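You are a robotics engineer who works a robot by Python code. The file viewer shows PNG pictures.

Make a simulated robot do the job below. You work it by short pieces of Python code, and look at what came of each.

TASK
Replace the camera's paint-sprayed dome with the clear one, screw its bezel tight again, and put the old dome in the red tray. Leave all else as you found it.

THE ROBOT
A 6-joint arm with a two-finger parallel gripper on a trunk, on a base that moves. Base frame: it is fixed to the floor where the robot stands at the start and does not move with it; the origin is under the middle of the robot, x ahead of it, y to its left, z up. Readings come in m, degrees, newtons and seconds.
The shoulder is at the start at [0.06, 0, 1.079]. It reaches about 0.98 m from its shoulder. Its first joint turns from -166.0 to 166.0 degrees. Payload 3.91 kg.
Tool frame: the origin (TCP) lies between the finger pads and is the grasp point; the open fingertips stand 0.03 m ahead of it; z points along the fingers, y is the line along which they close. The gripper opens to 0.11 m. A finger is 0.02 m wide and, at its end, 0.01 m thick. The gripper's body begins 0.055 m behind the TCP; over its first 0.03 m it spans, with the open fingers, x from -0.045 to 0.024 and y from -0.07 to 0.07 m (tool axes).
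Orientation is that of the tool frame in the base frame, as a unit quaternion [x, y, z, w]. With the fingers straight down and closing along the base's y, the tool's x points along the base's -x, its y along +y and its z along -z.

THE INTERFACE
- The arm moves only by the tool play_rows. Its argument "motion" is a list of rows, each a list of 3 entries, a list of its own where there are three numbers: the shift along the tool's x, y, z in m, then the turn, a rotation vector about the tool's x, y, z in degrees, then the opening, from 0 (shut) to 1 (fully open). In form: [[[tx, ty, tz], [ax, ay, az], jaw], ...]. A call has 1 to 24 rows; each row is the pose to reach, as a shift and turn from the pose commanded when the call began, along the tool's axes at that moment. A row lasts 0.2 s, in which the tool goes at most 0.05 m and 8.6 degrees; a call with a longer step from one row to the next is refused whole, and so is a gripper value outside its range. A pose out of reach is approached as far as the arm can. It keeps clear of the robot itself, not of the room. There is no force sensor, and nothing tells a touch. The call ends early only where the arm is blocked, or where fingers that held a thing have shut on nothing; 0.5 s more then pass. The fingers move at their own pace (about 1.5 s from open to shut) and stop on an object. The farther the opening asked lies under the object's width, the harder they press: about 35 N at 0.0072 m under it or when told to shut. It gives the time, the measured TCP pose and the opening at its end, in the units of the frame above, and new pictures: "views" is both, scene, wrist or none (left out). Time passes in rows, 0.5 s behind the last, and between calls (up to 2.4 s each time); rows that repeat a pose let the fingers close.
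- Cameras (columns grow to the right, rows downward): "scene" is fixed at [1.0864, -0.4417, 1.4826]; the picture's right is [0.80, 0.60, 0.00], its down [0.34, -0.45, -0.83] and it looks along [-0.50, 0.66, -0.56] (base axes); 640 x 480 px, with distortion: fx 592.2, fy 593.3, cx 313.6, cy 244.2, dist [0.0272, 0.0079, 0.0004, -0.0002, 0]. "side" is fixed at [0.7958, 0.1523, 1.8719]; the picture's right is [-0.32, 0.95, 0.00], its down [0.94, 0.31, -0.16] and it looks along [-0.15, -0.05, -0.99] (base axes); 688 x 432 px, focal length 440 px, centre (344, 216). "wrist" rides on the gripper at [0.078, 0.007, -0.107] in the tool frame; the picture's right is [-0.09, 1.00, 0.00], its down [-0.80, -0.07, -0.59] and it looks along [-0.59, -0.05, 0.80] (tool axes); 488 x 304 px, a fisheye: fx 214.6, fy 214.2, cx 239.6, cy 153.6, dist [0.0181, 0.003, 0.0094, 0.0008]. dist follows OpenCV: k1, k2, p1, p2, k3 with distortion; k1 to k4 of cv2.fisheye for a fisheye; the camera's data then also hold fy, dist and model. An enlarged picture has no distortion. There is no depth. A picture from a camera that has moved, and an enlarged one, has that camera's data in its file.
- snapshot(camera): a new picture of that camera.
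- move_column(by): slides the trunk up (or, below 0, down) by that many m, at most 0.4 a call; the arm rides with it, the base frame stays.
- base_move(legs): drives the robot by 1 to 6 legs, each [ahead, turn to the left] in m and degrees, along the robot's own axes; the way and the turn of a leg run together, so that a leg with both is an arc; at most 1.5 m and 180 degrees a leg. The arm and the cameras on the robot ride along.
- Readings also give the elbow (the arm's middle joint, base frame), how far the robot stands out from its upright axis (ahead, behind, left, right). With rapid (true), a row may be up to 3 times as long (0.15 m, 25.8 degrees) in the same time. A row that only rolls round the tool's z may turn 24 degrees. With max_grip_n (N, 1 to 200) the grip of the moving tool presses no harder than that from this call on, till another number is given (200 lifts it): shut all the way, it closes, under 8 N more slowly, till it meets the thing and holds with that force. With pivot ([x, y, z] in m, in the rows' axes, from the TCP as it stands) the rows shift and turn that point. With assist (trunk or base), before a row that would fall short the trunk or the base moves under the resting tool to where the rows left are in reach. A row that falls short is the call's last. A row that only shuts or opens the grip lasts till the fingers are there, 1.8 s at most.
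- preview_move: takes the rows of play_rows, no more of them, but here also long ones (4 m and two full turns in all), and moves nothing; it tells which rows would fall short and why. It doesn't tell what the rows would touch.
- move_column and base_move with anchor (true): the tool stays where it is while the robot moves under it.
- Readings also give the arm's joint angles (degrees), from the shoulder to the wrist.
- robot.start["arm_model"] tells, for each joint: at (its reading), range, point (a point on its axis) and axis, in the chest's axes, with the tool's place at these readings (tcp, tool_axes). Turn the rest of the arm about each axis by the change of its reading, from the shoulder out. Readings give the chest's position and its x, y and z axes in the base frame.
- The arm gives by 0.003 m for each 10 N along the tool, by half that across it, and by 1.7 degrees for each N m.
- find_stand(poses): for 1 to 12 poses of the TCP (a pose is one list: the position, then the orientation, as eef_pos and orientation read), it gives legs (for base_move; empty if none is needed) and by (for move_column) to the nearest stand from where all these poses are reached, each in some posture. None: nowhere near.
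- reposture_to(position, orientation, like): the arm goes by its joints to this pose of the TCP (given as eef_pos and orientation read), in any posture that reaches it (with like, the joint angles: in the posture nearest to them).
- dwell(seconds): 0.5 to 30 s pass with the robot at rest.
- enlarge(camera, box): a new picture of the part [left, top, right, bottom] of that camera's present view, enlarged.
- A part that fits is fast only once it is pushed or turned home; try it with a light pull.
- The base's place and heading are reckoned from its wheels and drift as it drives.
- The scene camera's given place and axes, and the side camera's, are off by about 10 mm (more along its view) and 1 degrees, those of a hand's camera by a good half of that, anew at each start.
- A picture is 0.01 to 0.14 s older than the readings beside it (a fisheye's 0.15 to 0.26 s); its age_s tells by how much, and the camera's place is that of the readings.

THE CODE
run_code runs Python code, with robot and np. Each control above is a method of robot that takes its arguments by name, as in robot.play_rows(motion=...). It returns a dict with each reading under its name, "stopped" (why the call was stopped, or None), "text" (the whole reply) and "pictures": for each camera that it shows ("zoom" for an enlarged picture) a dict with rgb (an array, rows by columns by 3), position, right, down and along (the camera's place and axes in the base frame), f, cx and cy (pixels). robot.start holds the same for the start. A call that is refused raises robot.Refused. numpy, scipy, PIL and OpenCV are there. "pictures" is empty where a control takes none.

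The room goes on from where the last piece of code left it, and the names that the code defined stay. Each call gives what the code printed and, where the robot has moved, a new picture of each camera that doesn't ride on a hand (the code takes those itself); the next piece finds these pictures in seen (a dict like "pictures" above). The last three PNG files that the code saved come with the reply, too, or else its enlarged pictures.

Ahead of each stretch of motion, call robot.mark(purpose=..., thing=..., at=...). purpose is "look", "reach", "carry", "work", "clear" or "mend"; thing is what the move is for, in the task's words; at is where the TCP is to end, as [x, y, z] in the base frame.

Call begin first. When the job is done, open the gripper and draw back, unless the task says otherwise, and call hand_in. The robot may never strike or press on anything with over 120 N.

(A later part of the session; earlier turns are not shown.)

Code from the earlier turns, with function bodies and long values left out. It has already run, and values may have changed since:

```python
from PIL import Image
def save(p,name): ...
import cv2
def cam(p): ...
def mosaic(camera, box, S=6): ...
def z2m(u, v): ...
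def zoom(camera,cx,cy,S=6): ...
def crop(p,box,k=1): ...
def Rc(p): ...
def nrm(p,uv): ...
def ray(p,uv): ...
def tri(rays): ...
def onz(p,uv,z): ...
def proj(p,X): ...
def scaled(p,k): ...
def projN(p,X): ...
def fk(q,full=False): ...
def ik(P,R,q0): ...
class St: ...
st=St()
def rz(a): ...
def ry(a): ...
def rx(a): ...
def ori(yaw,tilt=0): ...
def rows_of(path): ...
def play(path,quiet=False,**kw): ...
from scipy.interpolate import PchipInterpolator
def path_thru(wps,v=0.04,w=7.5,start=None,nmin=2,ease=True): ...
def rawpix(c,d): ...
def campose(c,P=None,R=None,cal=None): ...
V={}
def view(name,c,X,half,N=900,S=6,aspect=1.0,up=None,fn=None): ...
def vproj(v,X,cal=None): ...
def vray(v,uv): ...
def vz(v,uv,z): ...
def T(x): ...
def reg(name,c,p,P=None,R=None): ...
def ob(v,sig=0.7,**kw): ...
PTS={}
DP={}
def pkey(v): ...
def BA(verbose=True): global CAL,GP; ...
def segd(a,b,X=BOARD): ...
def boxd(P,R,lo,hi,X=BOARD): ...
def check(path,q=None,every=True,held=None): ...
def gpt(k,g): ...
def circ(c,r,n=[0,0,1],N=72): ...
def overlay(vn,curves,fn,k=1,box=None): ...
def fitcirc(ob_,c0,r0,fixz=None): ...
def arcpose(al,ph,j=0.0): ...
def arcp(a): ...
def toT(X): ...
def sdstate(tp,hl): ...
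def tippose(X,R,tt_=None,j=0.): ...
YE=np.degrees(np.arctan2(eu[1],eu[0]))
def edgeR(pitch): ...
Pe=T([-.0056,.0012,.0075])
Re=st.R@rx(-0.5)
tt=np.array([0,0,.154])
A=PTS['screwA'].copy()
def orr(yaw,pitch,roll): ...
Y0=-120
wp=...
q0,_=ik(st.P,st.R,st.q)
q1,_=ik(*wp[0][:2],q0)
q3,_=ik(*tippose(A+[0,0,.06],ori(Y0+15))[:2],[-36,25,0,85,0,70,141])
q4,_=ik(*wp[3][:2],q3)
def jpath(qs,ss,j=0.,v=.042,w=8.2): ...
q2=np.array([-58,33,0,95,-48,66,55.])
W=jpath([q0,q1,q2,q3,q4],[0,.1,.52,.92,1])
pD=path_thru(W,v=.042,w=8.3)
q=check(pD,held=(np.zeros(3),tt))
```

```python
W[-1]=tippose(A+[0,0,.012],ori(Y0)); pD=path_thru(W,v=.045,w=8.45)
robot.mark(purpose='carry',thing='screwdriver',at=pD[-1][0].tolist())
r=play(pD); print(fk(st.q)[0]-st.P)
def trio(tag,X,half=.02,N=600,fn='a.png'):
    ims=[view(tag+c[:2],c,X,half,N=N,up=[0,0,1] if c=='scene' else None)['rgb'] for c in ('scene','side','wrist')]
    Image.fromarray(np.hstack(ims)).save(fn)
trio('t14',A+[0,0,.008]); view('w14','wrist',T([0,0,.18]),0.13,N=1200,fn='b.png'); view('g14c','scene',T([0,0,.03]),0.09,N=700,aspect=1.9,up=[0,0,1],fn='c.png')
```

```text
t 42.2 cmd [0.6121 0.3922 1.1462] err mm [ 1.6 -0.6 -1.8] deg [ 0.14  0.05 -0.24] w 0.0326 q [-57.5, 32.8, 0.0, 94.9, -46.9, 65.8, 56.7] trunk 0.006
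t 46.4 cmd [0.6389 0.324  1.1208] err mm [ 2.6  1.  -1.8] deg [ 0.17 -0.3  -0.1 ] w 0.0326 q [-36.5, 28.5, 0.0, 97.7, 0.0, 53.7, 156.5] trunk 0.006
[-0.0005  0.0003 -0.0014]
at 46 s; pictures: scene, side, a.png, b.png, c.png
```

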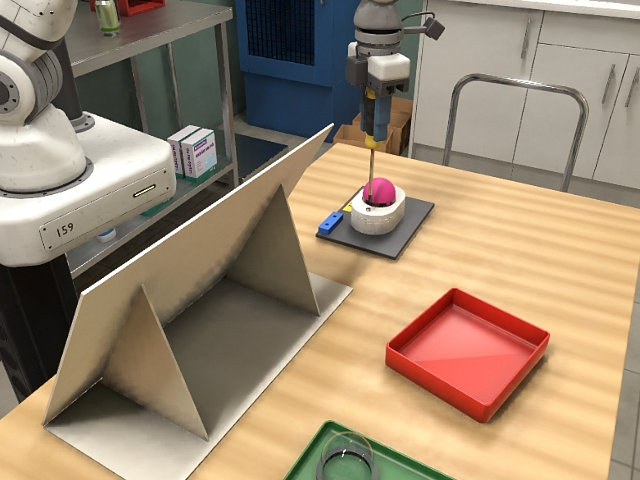

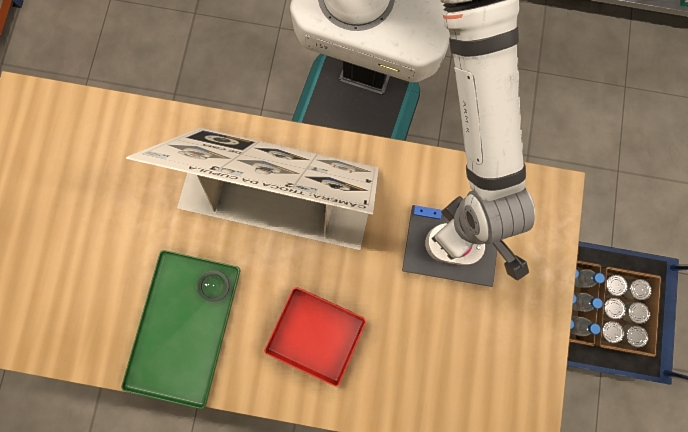

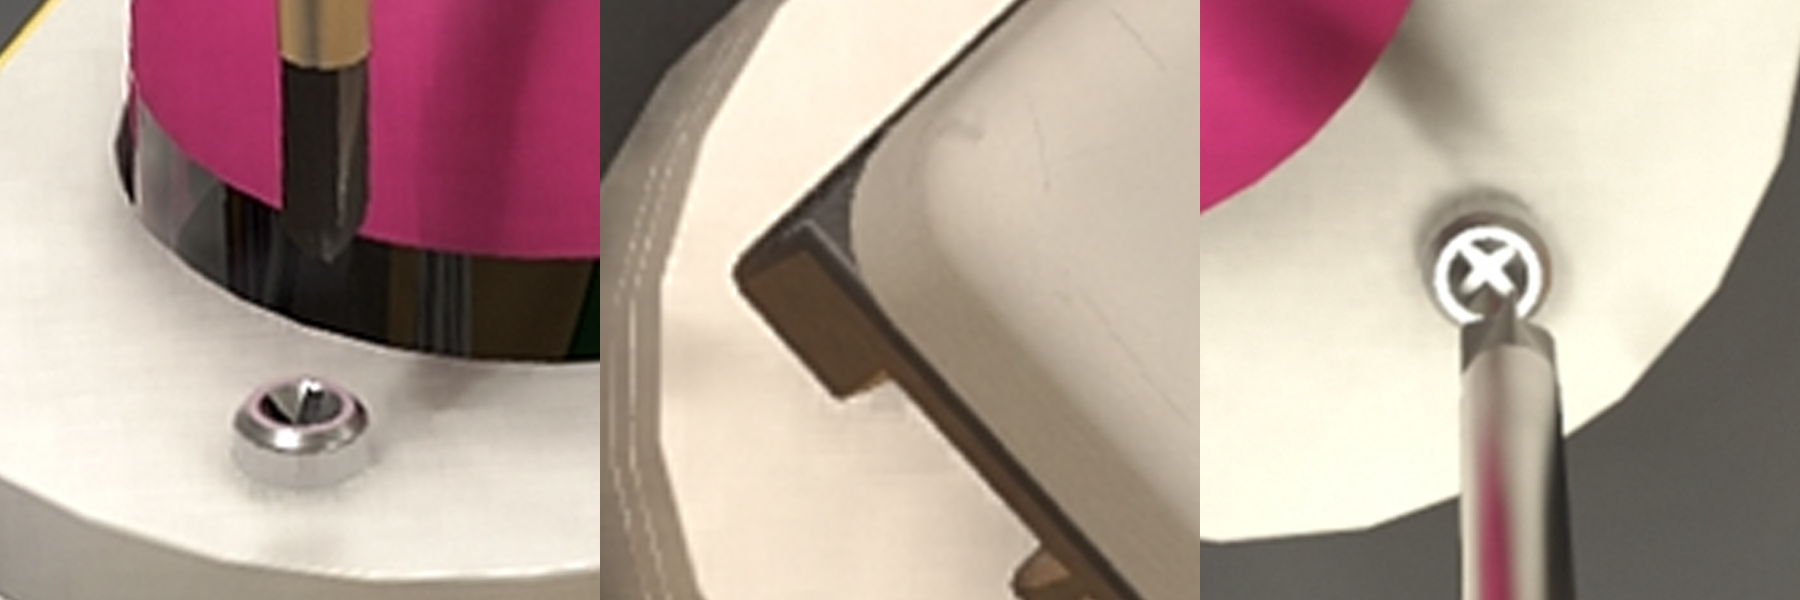

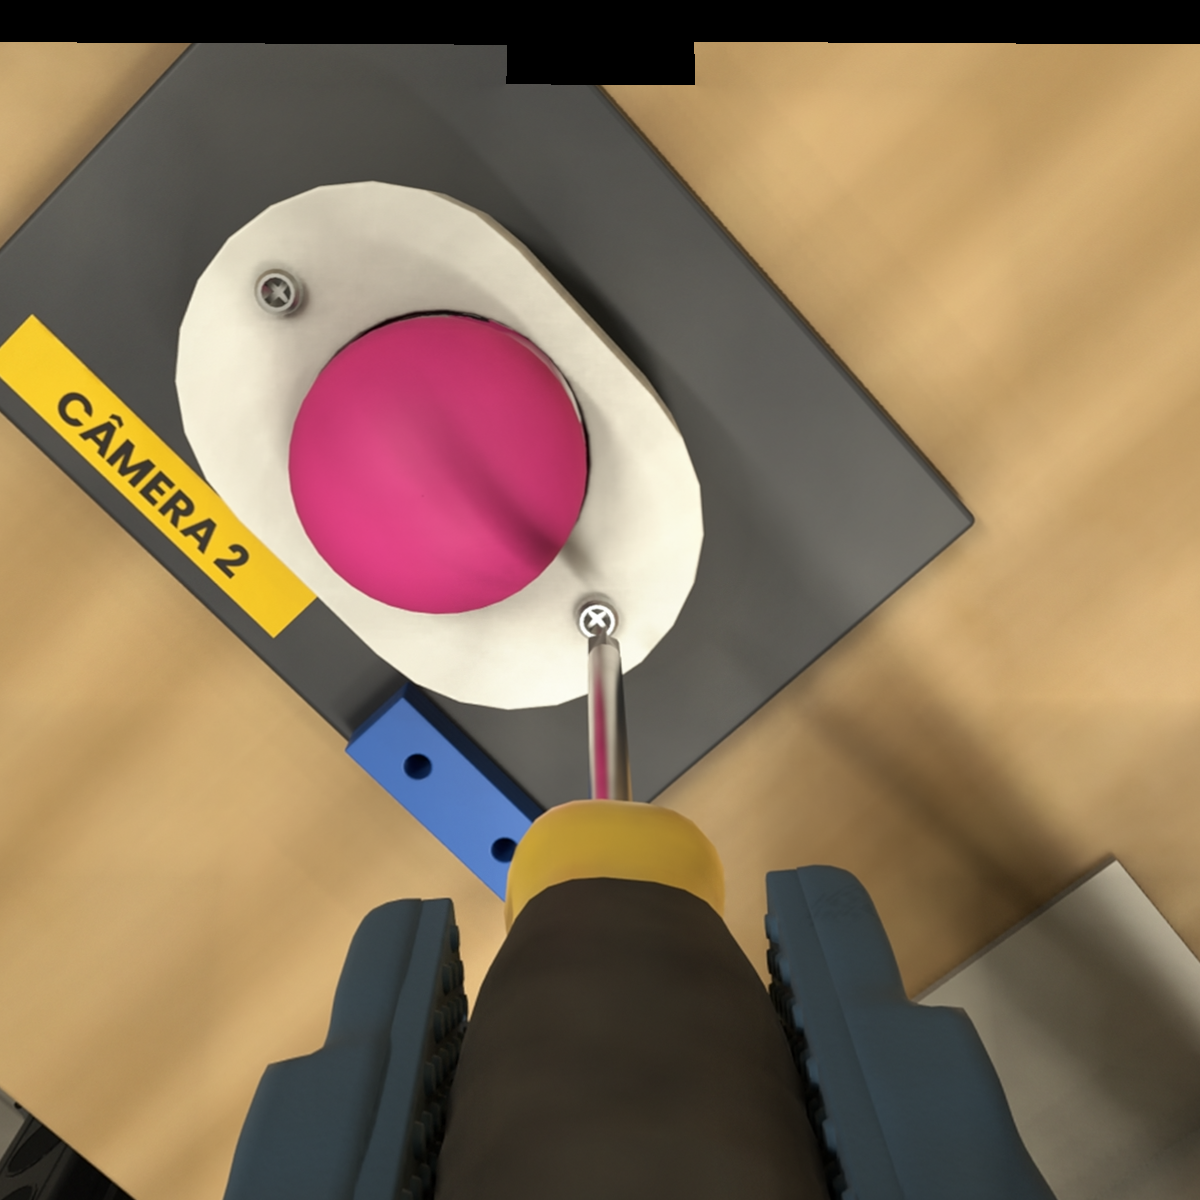

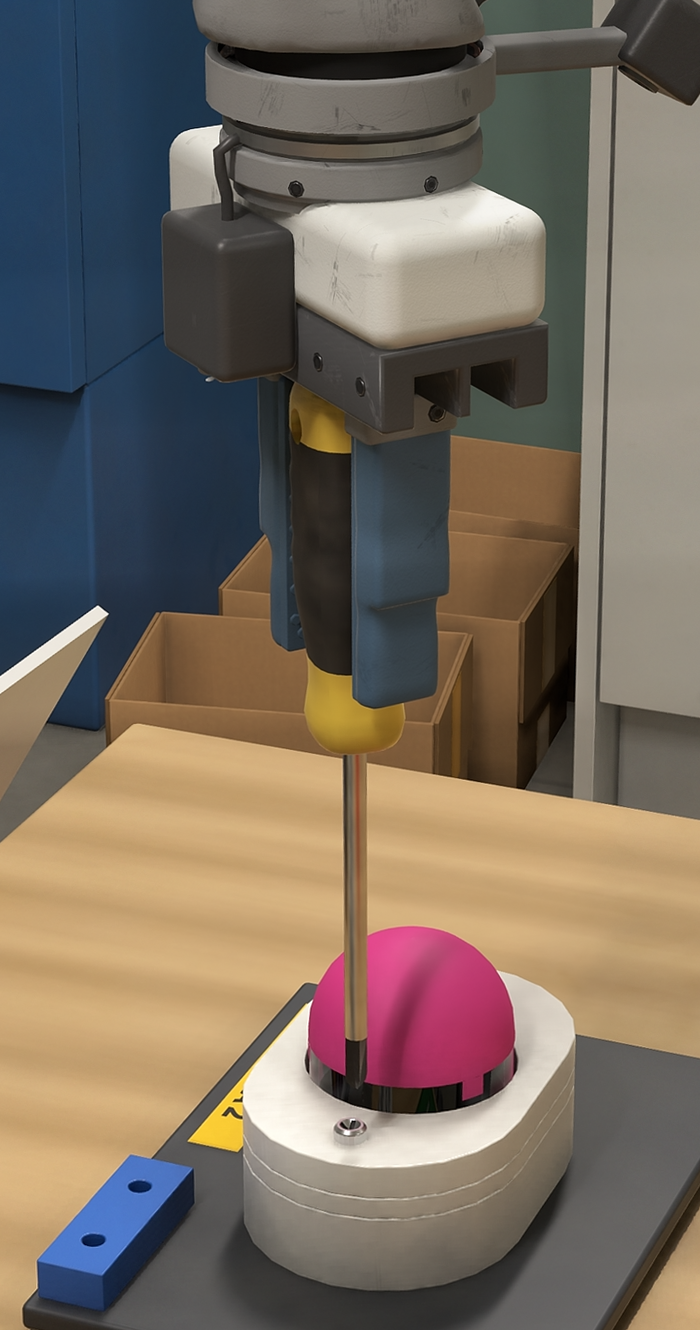

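```python
ob('w14',1,screwA=(597.5,620.5),screwB=(276,292),h2=(418,766),h1=(505,850),b2=(345,750),b3=(404,697),lab1=(273,638),lab3=(32,314),bd_baseL=(1116,860))
ob('g14c',1,Gm3=(318,362),Gm4=(362,386),Hf3=(296,189),screwA=(351,1125.5)); ob('t14sc',2,screwA=(303,408)); ob('t14wr',2,screwA=(288,277))
BA(False)
A=PTS['screwA'].copy(); B=PTS['screwB'].copy(); print(A,B,np.linalg.norm(A-B),PTS['h1'],PTS['h2'])
def fixed(vn):
    v=V[vn]; k=pkey(v)
    return dict(v,P=v['P']+DP[k][0],R=DP[k][1]@v['R']) if k in DP else v
vw=fixed('t14wr')
blk,e=tri([vray('t14sc',(325,48)),vray(vw,(311,390))]); print('blk',blk-A,e,vw['R'].T@(blk-vw['P']))
def on_vert(v,uv,X):
    o,d=vray(v,uv); t=((X-o)[:2]@d[:2])/(d[:2]@d[:2]); return o+t*d
tp=on_vert('t14sc',(327,261),blk); print('tip',tp-A,vw['R'].T@(tp-vw['P']))
rt=on_vert('g14c',(354.5,757),blk); print('root',vw['R'].T@(rt-vw['P']))
def topdown(v,C,half=.008,N=500):
    s=np.linspace(-half,half,N); X=C+s[None,:,None]*np.array([1.,0,0])-s[:,None,None]*np.array([0,1.,0])
    uv=(vproj(v,X)-.5).astype(np.float32); return cv2.remap(v['rgb'],uv[...,0],uv[...,1],cv2.INTER_CUBIC)
view('wB','wrist',B,.02,N=600)
Image.fromarray(np.hstack([topdown(vw,A),topdown(fixed('wB'),B),topdown(V['c1'],A)])).save('a.png')
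```

```text
rms 0.6616233951824811 G [ 0.0234  0.0459  0.0252 -0.0644  0.0096  0.0558  0.0299]
  bad c2 b2 [-2.7972  0.5556]
  bad w14 lab3 [-2.5639 -0.3916]
  bad w14 bd_baseL [4.7081 0.1442]
side [-6.6   9.45  4.28  0.63 -0.29 -0.02] sd [0.61 0.66 0.56 0.04 0.04 0.03]
scene [ 3.85  8.47 -7.72  0.2   0.16 -0.11] sd [0.46 0.42 0.63 0.03 0.04 0.03]
wrist [ 2.32 -3.51 -0.24 -0.39  0.03  0.08] sd [0.21 0.08 0.34 0.03 0.06 0.05]
 pose [ 0.5511 -0.0716  1.247 ] [-0.16 -0.06  0.05] [-0.07  0.05 -0.  ]
 pose [ 0.4111 -0.0716  1.147 ] [-2.45 -0.18  0.09] [ 0.01  0.03 -0.04]
 pose [ 0.885 -0.155  1.08 ] [ 0.66 -0.09  0.13] [-0.03 -0.03 -0.01]
 pose [ 0.8997 -0.1517  0.9389] [-0.34 -0.2   0.53] [-0.05 -0.03 -0.01]
 pose [ 0.9574 -0.1477  1.0697] [-0.2   0.04 -0.89] [ 0.   -0.03 -0.  ]
 pose [0.7171 0.2505 1.2295] [-0.06  0.13 -0.23] [-0.06 -0.04 -0.05]
 pose [0.7832 0.3739 0.9335] [-0.14  0.53  0.41] [-0.01 -0.    0.01]
 pose [0.4228 0.5362 0.94  ] [ 0.39 -1.55 -0.77] [ 0.08  0.07 -0.02]
 pose [0.4238 0.5363 0.9203] [-0.4   0.84  0.66] [-0.02  0.   -0.06]
 pose [0.6389 0.324  1.1208] [ 0.53 -0.16 -0.11] [ 0.14 -0.03  0.45]
[0.6387 0.3242 0.9547] [0.6248 0.4145 0.9548] 0.09141723262080333 [0.5827 0.2812 0.9232] [0.5782 0.3109 0.9232]
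blk [0.0015 0.0001 0.0279] [0.0003, 0.0003] [0.0004 0.0006 0.1381]
tip [0.0019 0.0003 0.0116] [0.0007 0.0008 0.1544]
root [0.0005 0.0005 0.0556]
at 46 s; pictures: a.png
```

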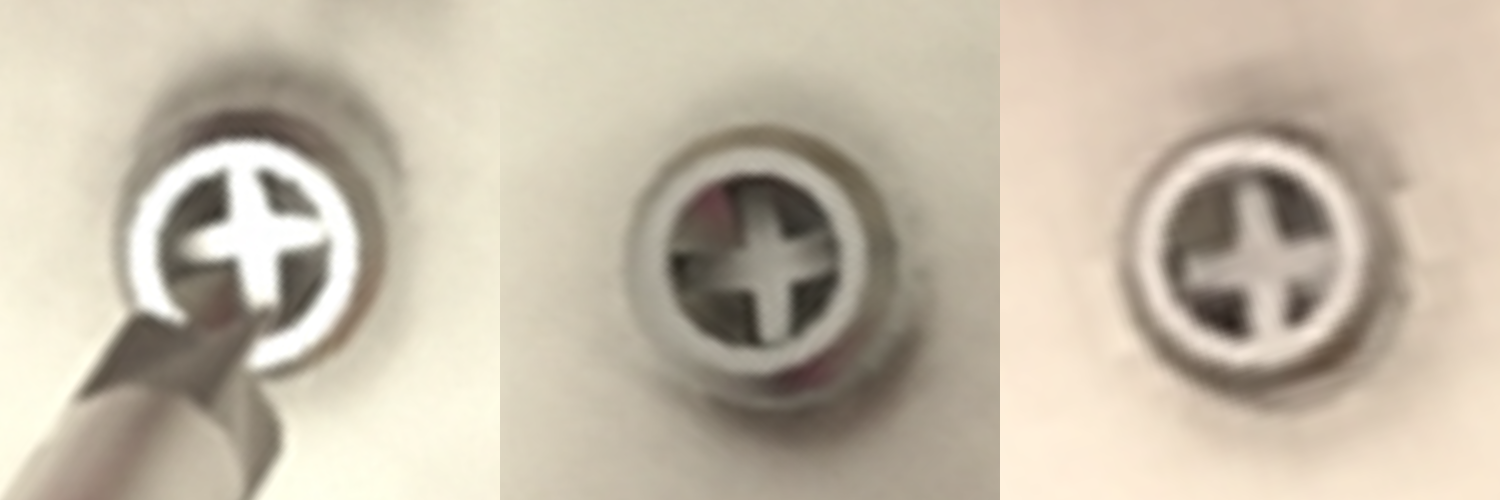

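```python
tt=np.array([.0005,.0007,.1544]); off=A+[.0017,.0002,.0116]-T(tt); print(off)
def drv(X,yaw): R=ori(yaw); return (np.array(X)-off-R@tt,R,0.)
pa=[drv(A+[0,0,z],y) for z,y in zip([.0108,.0095,.008,.0065,.005,.003,.001,-.001,-.0015],[-116,-108,-100,-92,-84,-76,-71,-71,-71])]
robot.mark(purpose='reach',thing='bezel screw',at=pa[-1][0].tolist())
r=play(pa); print(fk(st.q)[0]-st.P)
trio('t15',A+[0,0,.004],half=.016)
```

```text
[ 0.0007  0.0003 -0.0002]
t 48.4 cmd [0.6375 0.3232 1.1077] err mm [2.4 0.4 0.7] deg [ 0.16  0.03 -0.04] w 0.0326 q [-36.4, 29.2, 0.0, 98.5, 0.0, 52.3, 107.4] trunk 0.006
[ 0.0004 -0.0005  0.0006]
at 48 s; pictures: scene, side, a.png
```

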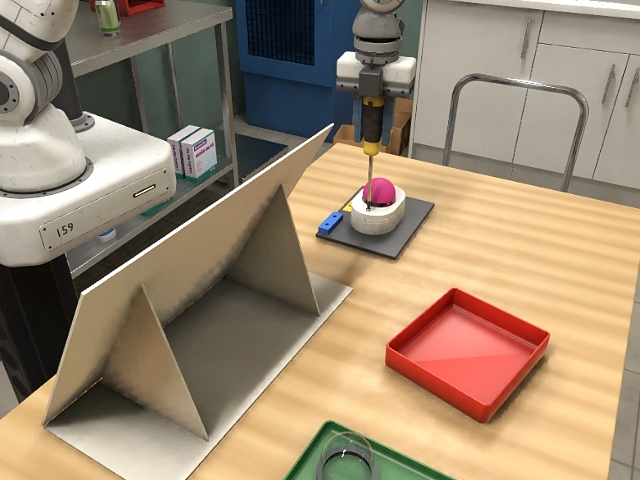

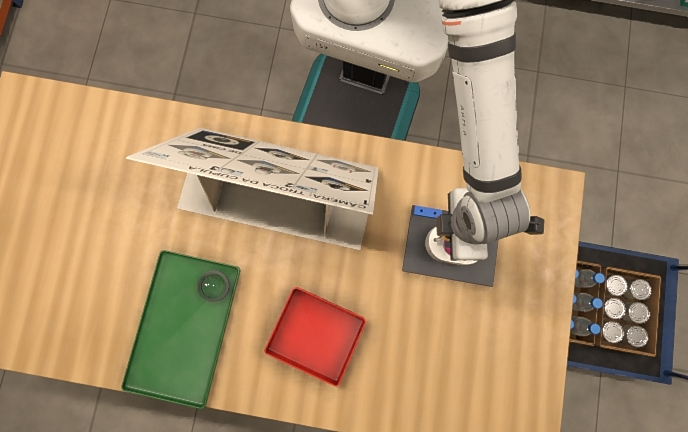

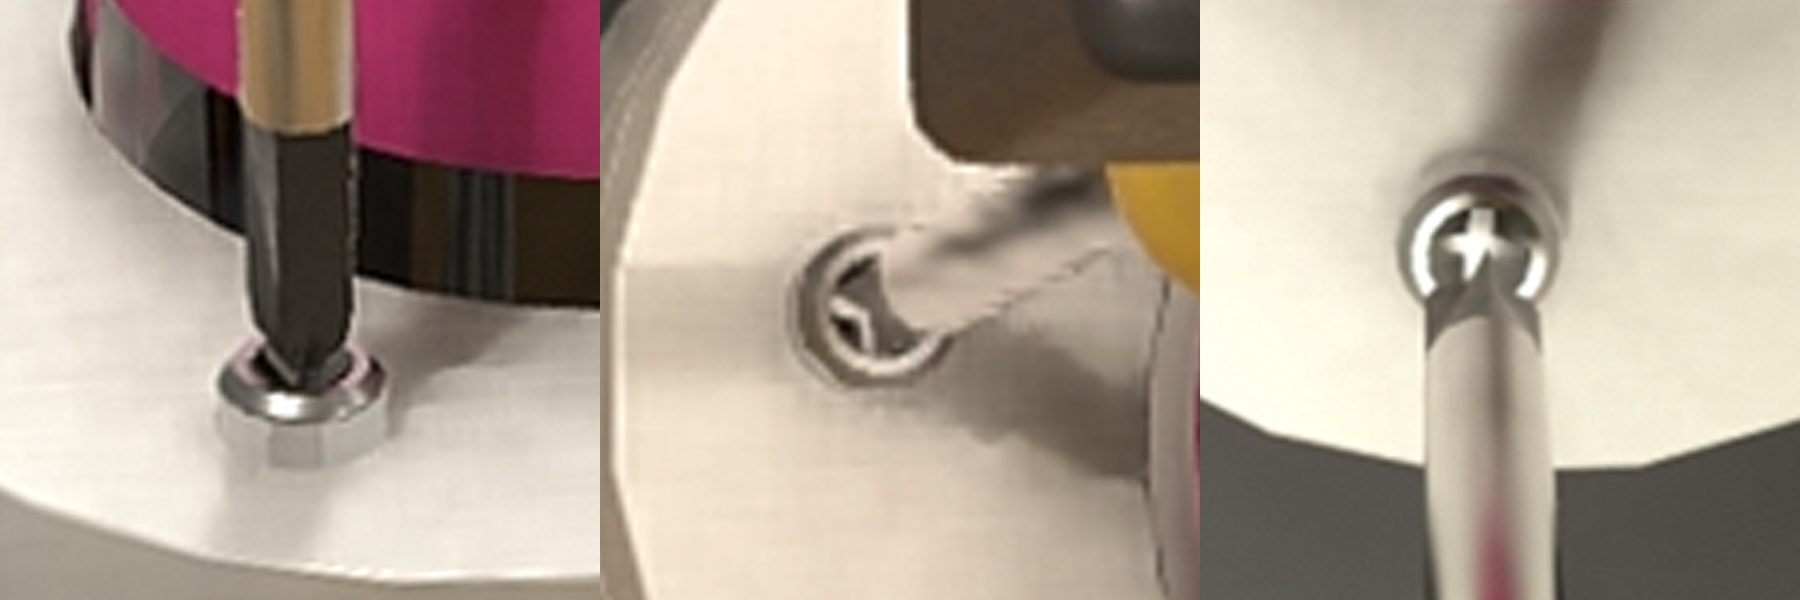

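```python
pa=[drv(A+[0,0,z],y) for z,y in [(-.004,-71),(-.007,-71),(-.007,-67),(-.007,-59),(-.007,-51),(-.007,-43),(-.007,-35),(-.007,-31)]]
robot.mark(purpose='work',thing='bezel screw',at=pa[-1][0].tolist())
r=play(pa); print(fk(st.q)[0]-st.P)
trio('t16',A+[0,0,.004],half=.016)
```

```text
t 50.3 cmd [0.6381 0.323  1.1022] err mm [ 0.3 -1.2  3.5] deg [ 0.16 -0.28 -0.1 ] w 0.0326 q [-36.4, 29.4, 0.0, 98.7, 0.1, 51.6, 67.3] trunk 0.006
[0.0003 0.0004 0.0031]
at 50 s; pictures: scene, side, a.png
```

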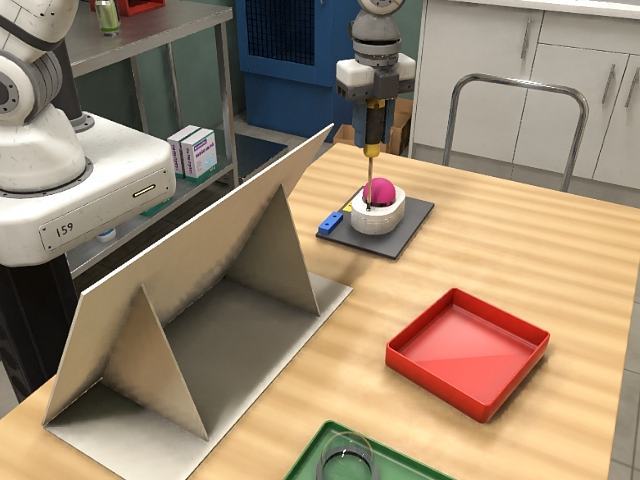

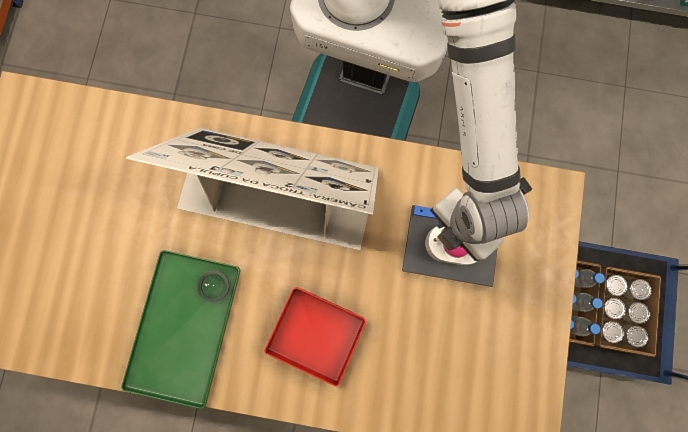

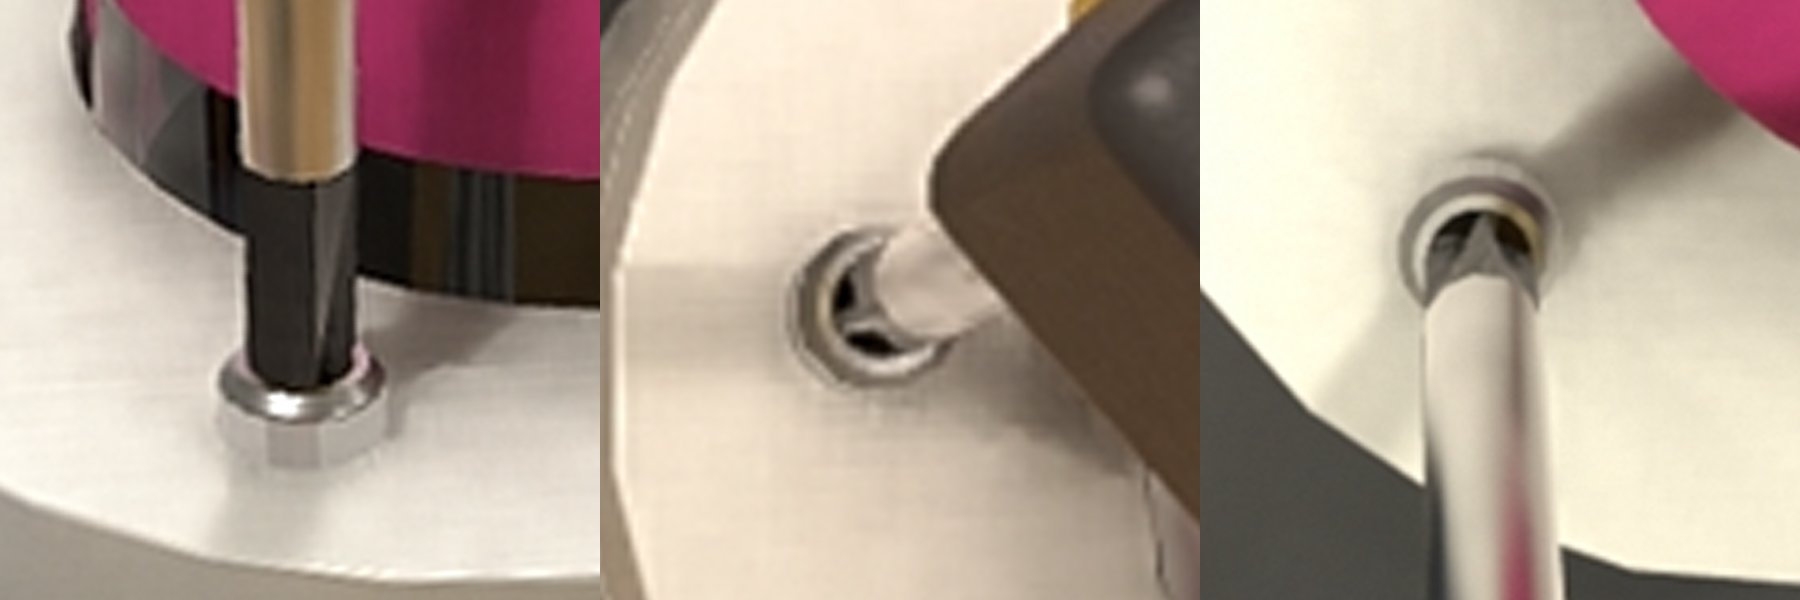

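```python
def yaws(y0,y1,mx=23.5):
    n=2
    while True:
        sp=np.array([min(1,(i+1)/1.8,(n-i)/1.8) for i in range(n)])
        if sp.sum()*mx>=abs(y1-y0): break
        n+=1
    return y0+np.cumsum(sp)/sp.sum()*(y1-y0)
pa=[drv(A+[0,0,-.007+.0008*(y+71)/360],y) for y in yaws(-31,199)]
r=play(pa); print(fk(st.q)[0]-st.P)
trio('t17',A+[0,0,.004],half=.016)
```

```text
t 52.8 cmd [0.6373 0.3244 1.1028] err mm [ 2.2 -0.3  2.4] deg [ 0.13 -0.09 -0.47] w 0.0326 q [-36.6, 29.5, 0.0, 98.4, -0.1, 52.0, -162.0] trunk 0.006
[0.0007 0.0005 0.0032]
at 53 s; pictures: scene, side, a.png
```

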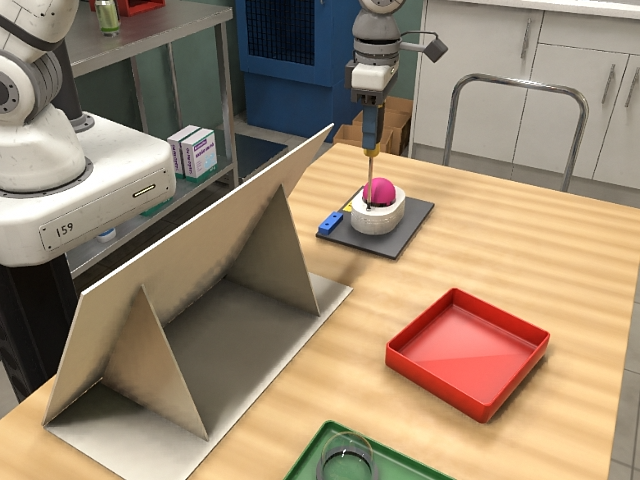

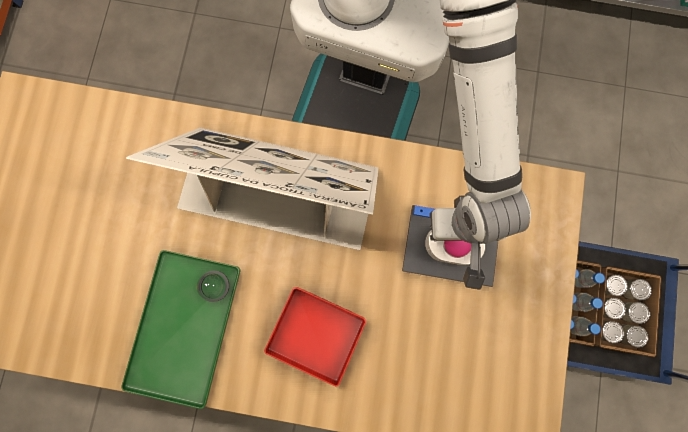

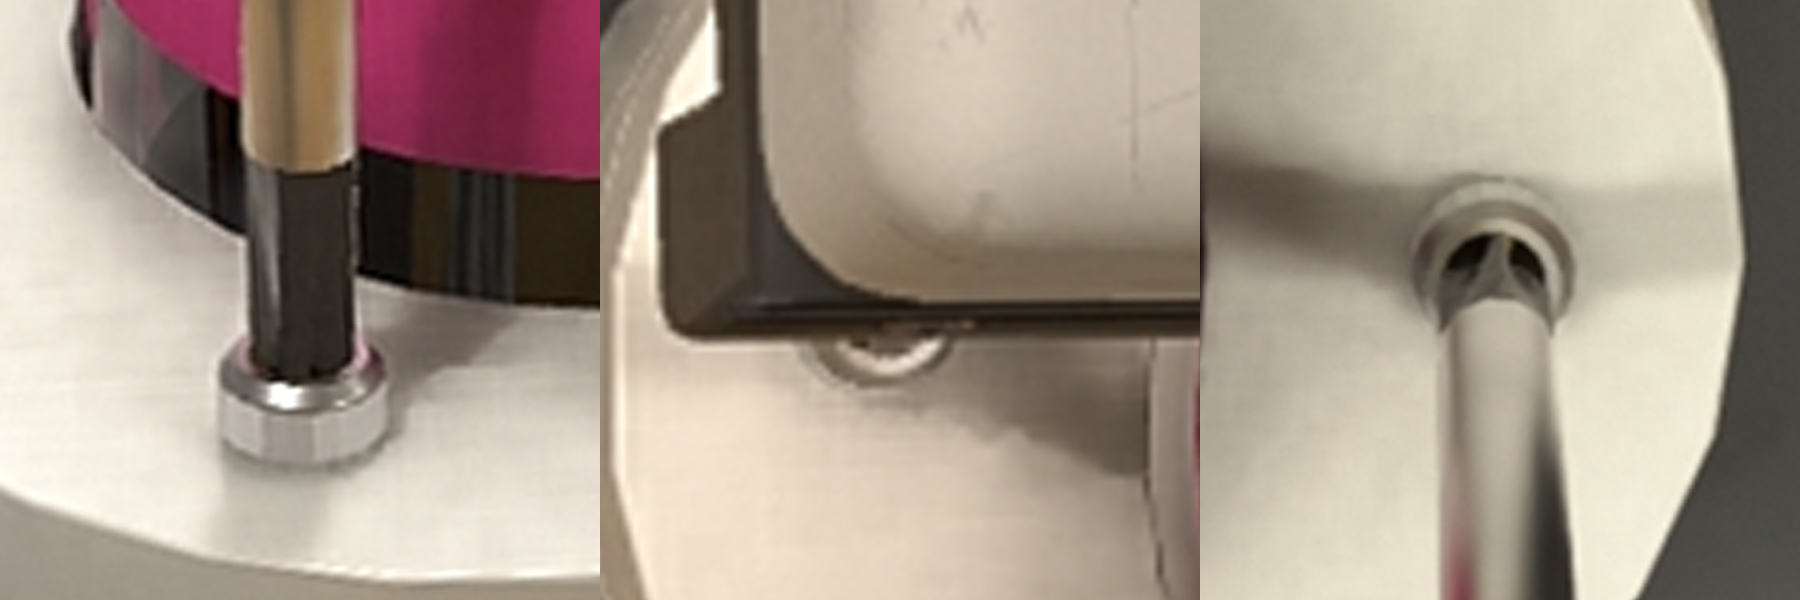

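```python
def lift(S,h,y): return [drv(S+[0,0,h-.001],y),drv(S+[0,0,h+.003],y)]
def back(S,h,y0,y1): return [drv(S+[0,0,h+.003],y) for y in yaws(y0,y1)]
def stroke(S,h,y0,y1,press=.007):
    return [drv(S+[0,0,h-.001],y0),drv(S+[0,0,h-press+.001],y0)]+[drv(S+[0,0,h-press+.0008*(y-y0)/360],y) for y in yaws(y0,y1)]
hA=.0006
r=play(lift(A,hA,199)+back(A,hA,199,-71))
trio('t18',A+[0,0,.004],half=.016)
```

```text
t 56.3 cmd [0.6375 0.3232 1.1128] err mm [ 2.1 -0.7 -0.9] deg [ 0.04  0.25 -0.2 ] w 0.0326 q [-36.4, 29.0, 0.0, 98.1, 0.2, 52.9, 107.3] trunk 0.006
at 56 s; pictures: scene, side, a.png
```

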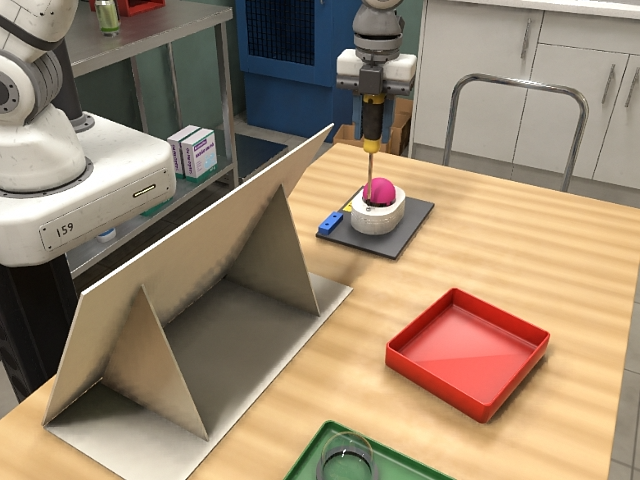

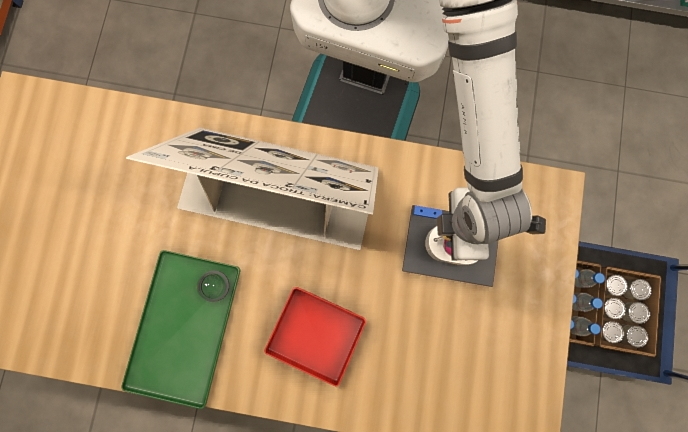

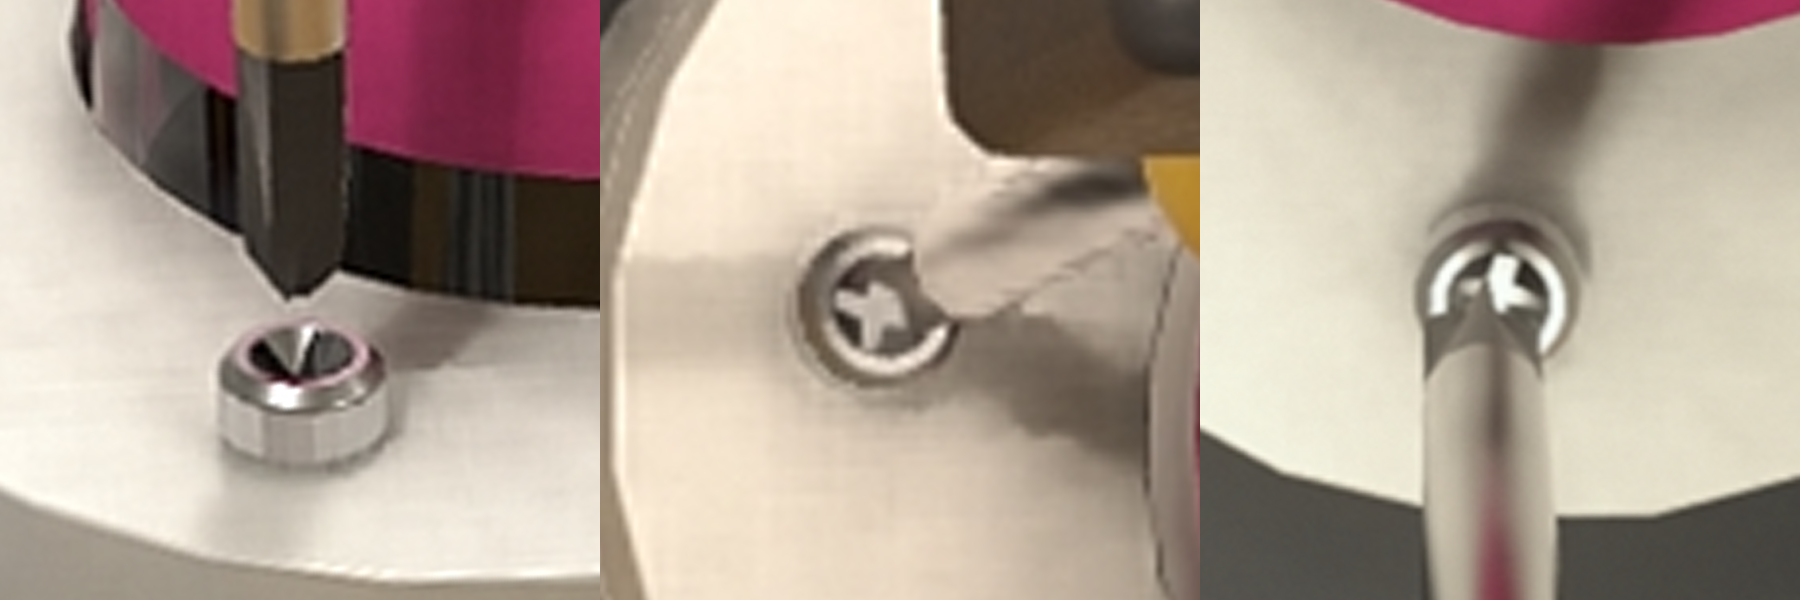

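```python
r=play(stroke(A,hA,-77,199)+lift(A,hA+.0006,199)); hA+=.0006
trio('t19',A+[0,0,.004],half=.016)
```

```text
t 60.0 cmd [0.6373 0.3244 1.1134] err mm [ 1.7 -0.5 -0. ] deg [ 0.13 -0.09 -0.47] w 0.0326 q [-36.6, 28.8, 0.0, 98.2, 0.0, 52.8, -162.2] trunk 0.006
at 60 s; pictures: scene, side, a.png
```

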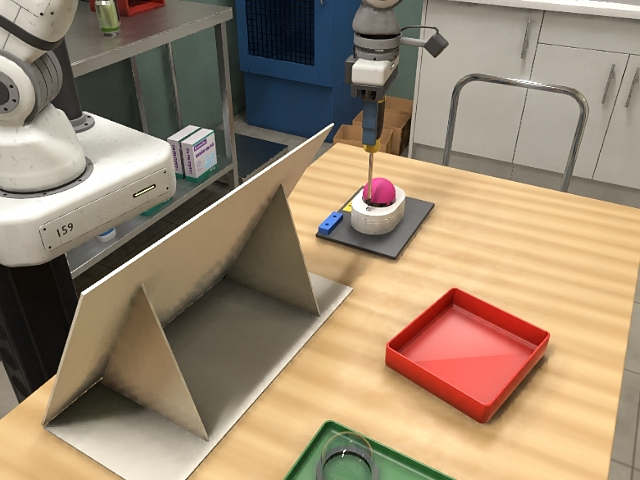

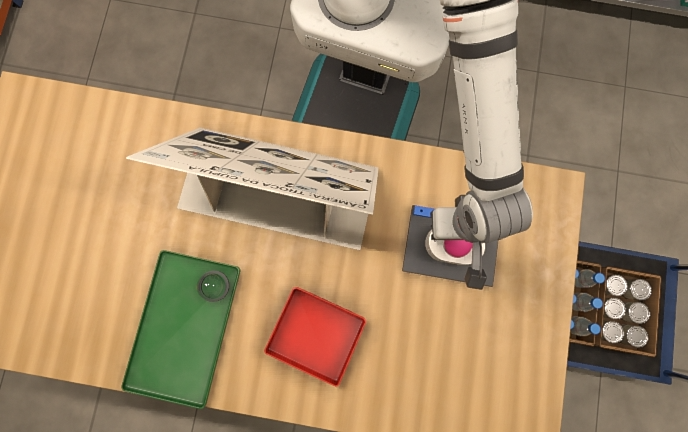

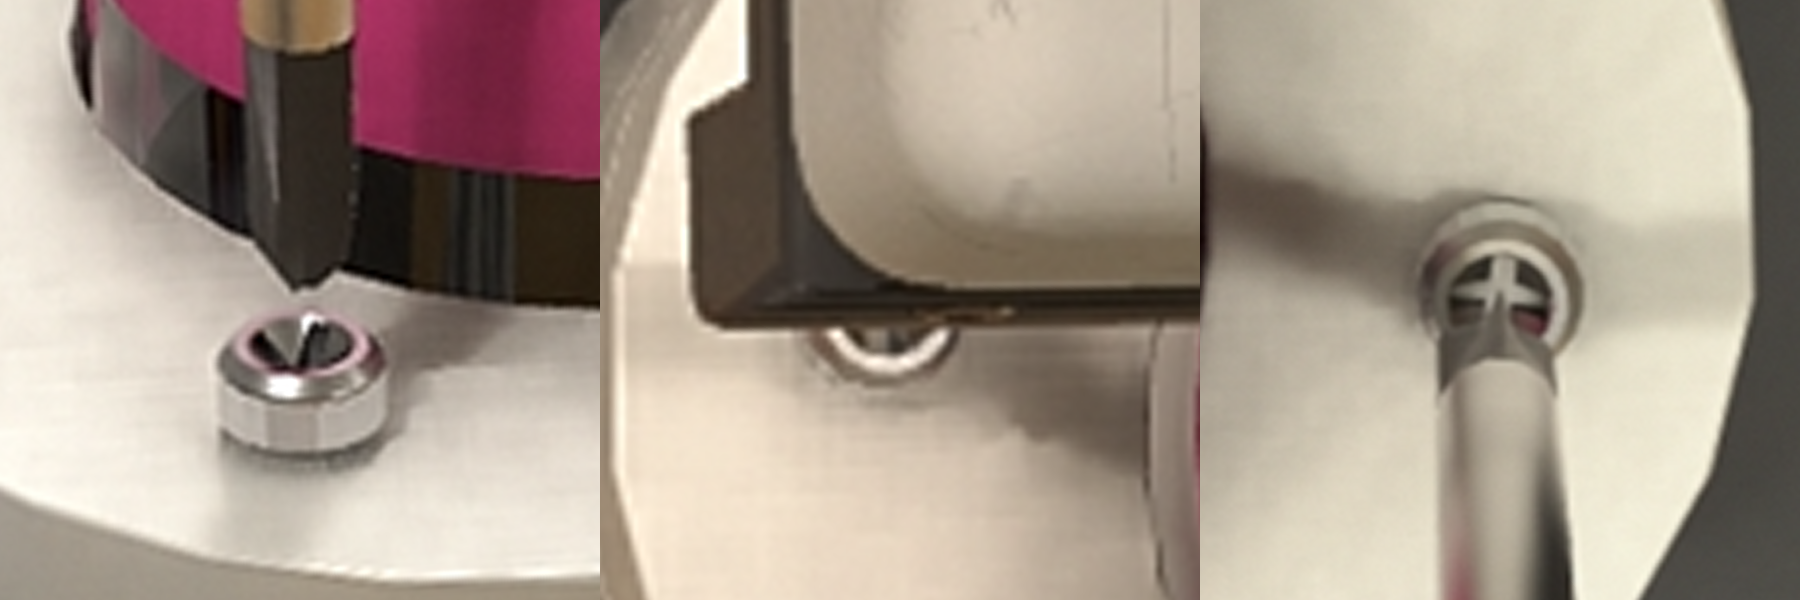

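```python
def cycle(S,h,ya,y0,y1,**k):
    return play(back(S,h,ya,y0)+stroke(S,h,y0,y1,**k)+lift(S,h+.0008*(y1-y0)/360,y1),quiet=True)
r=cycle(A,hA,199,-77,199); hA+=.0006; print(r['t'],r['width'])
trio('t20',A+[0,0,.004],half=.016)
```

```text
66.9 0.0326
at 67 s; pictures: scene, side, a.png
```

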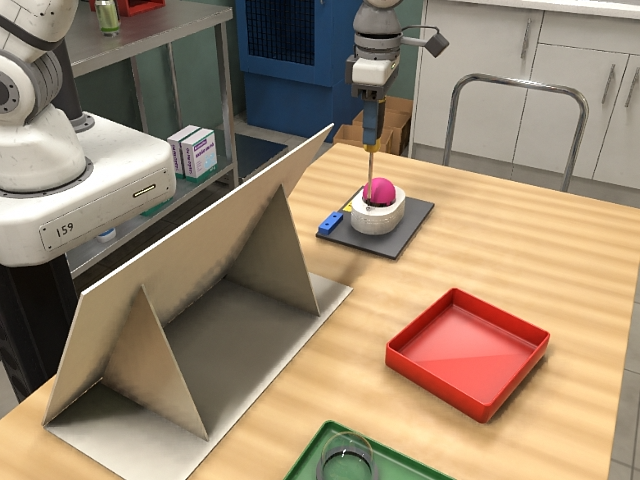

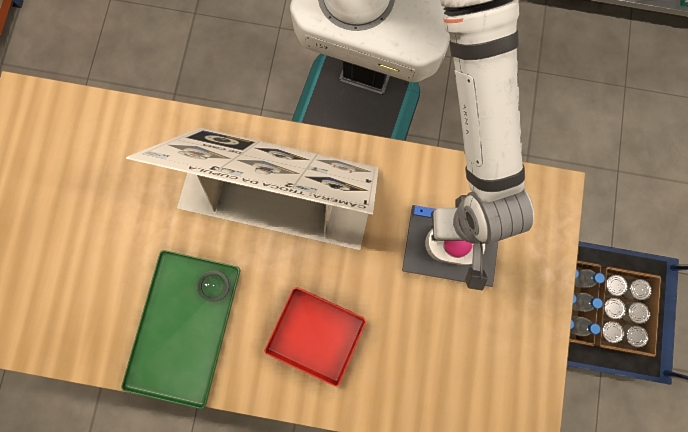

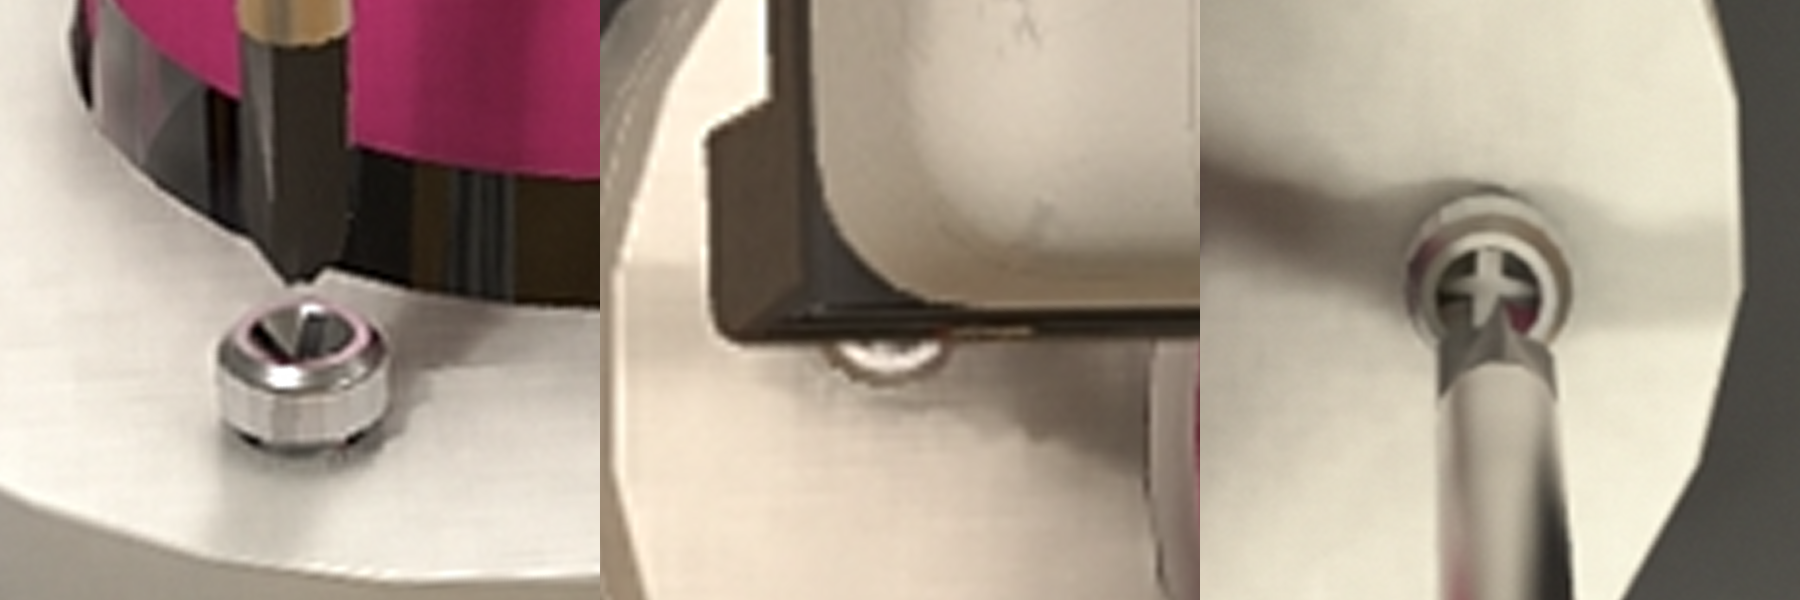

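```python
r=cycle(A,hA,199,-77,199); hA+=.0006; print(r['t'],r['width'])
trio('t21',A+[0,0,.004],half=.016)
```

```text
73.4 0.0326
at 73 s; pictures: scene, side, a.png
```

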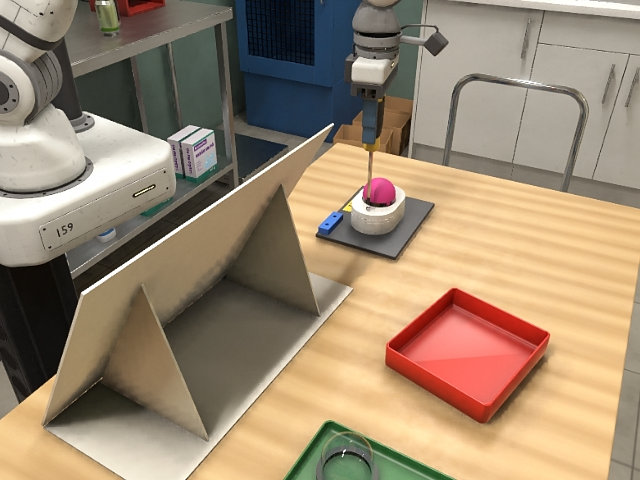

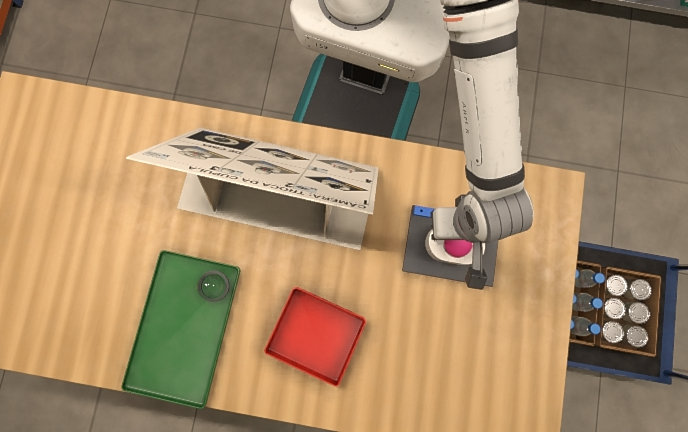

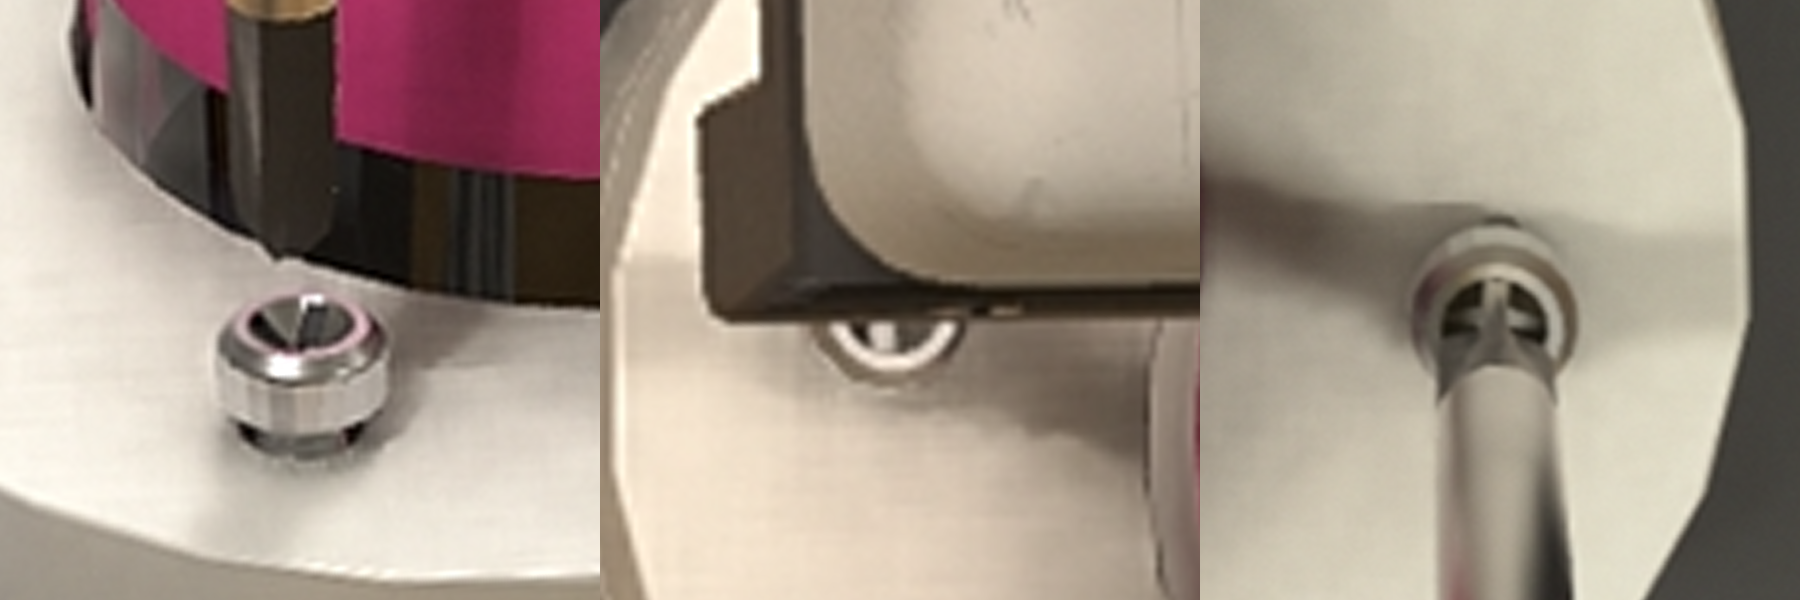

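```python
r=cycle(A,hA,199,-77,199); hA+=.0006; print(r['t'],r['width'])
trio('t22',A+[0,0,.004],half=.016)
```

```text
80.2 0.0326
at 80 s; pictures: scene, side, a.png
```

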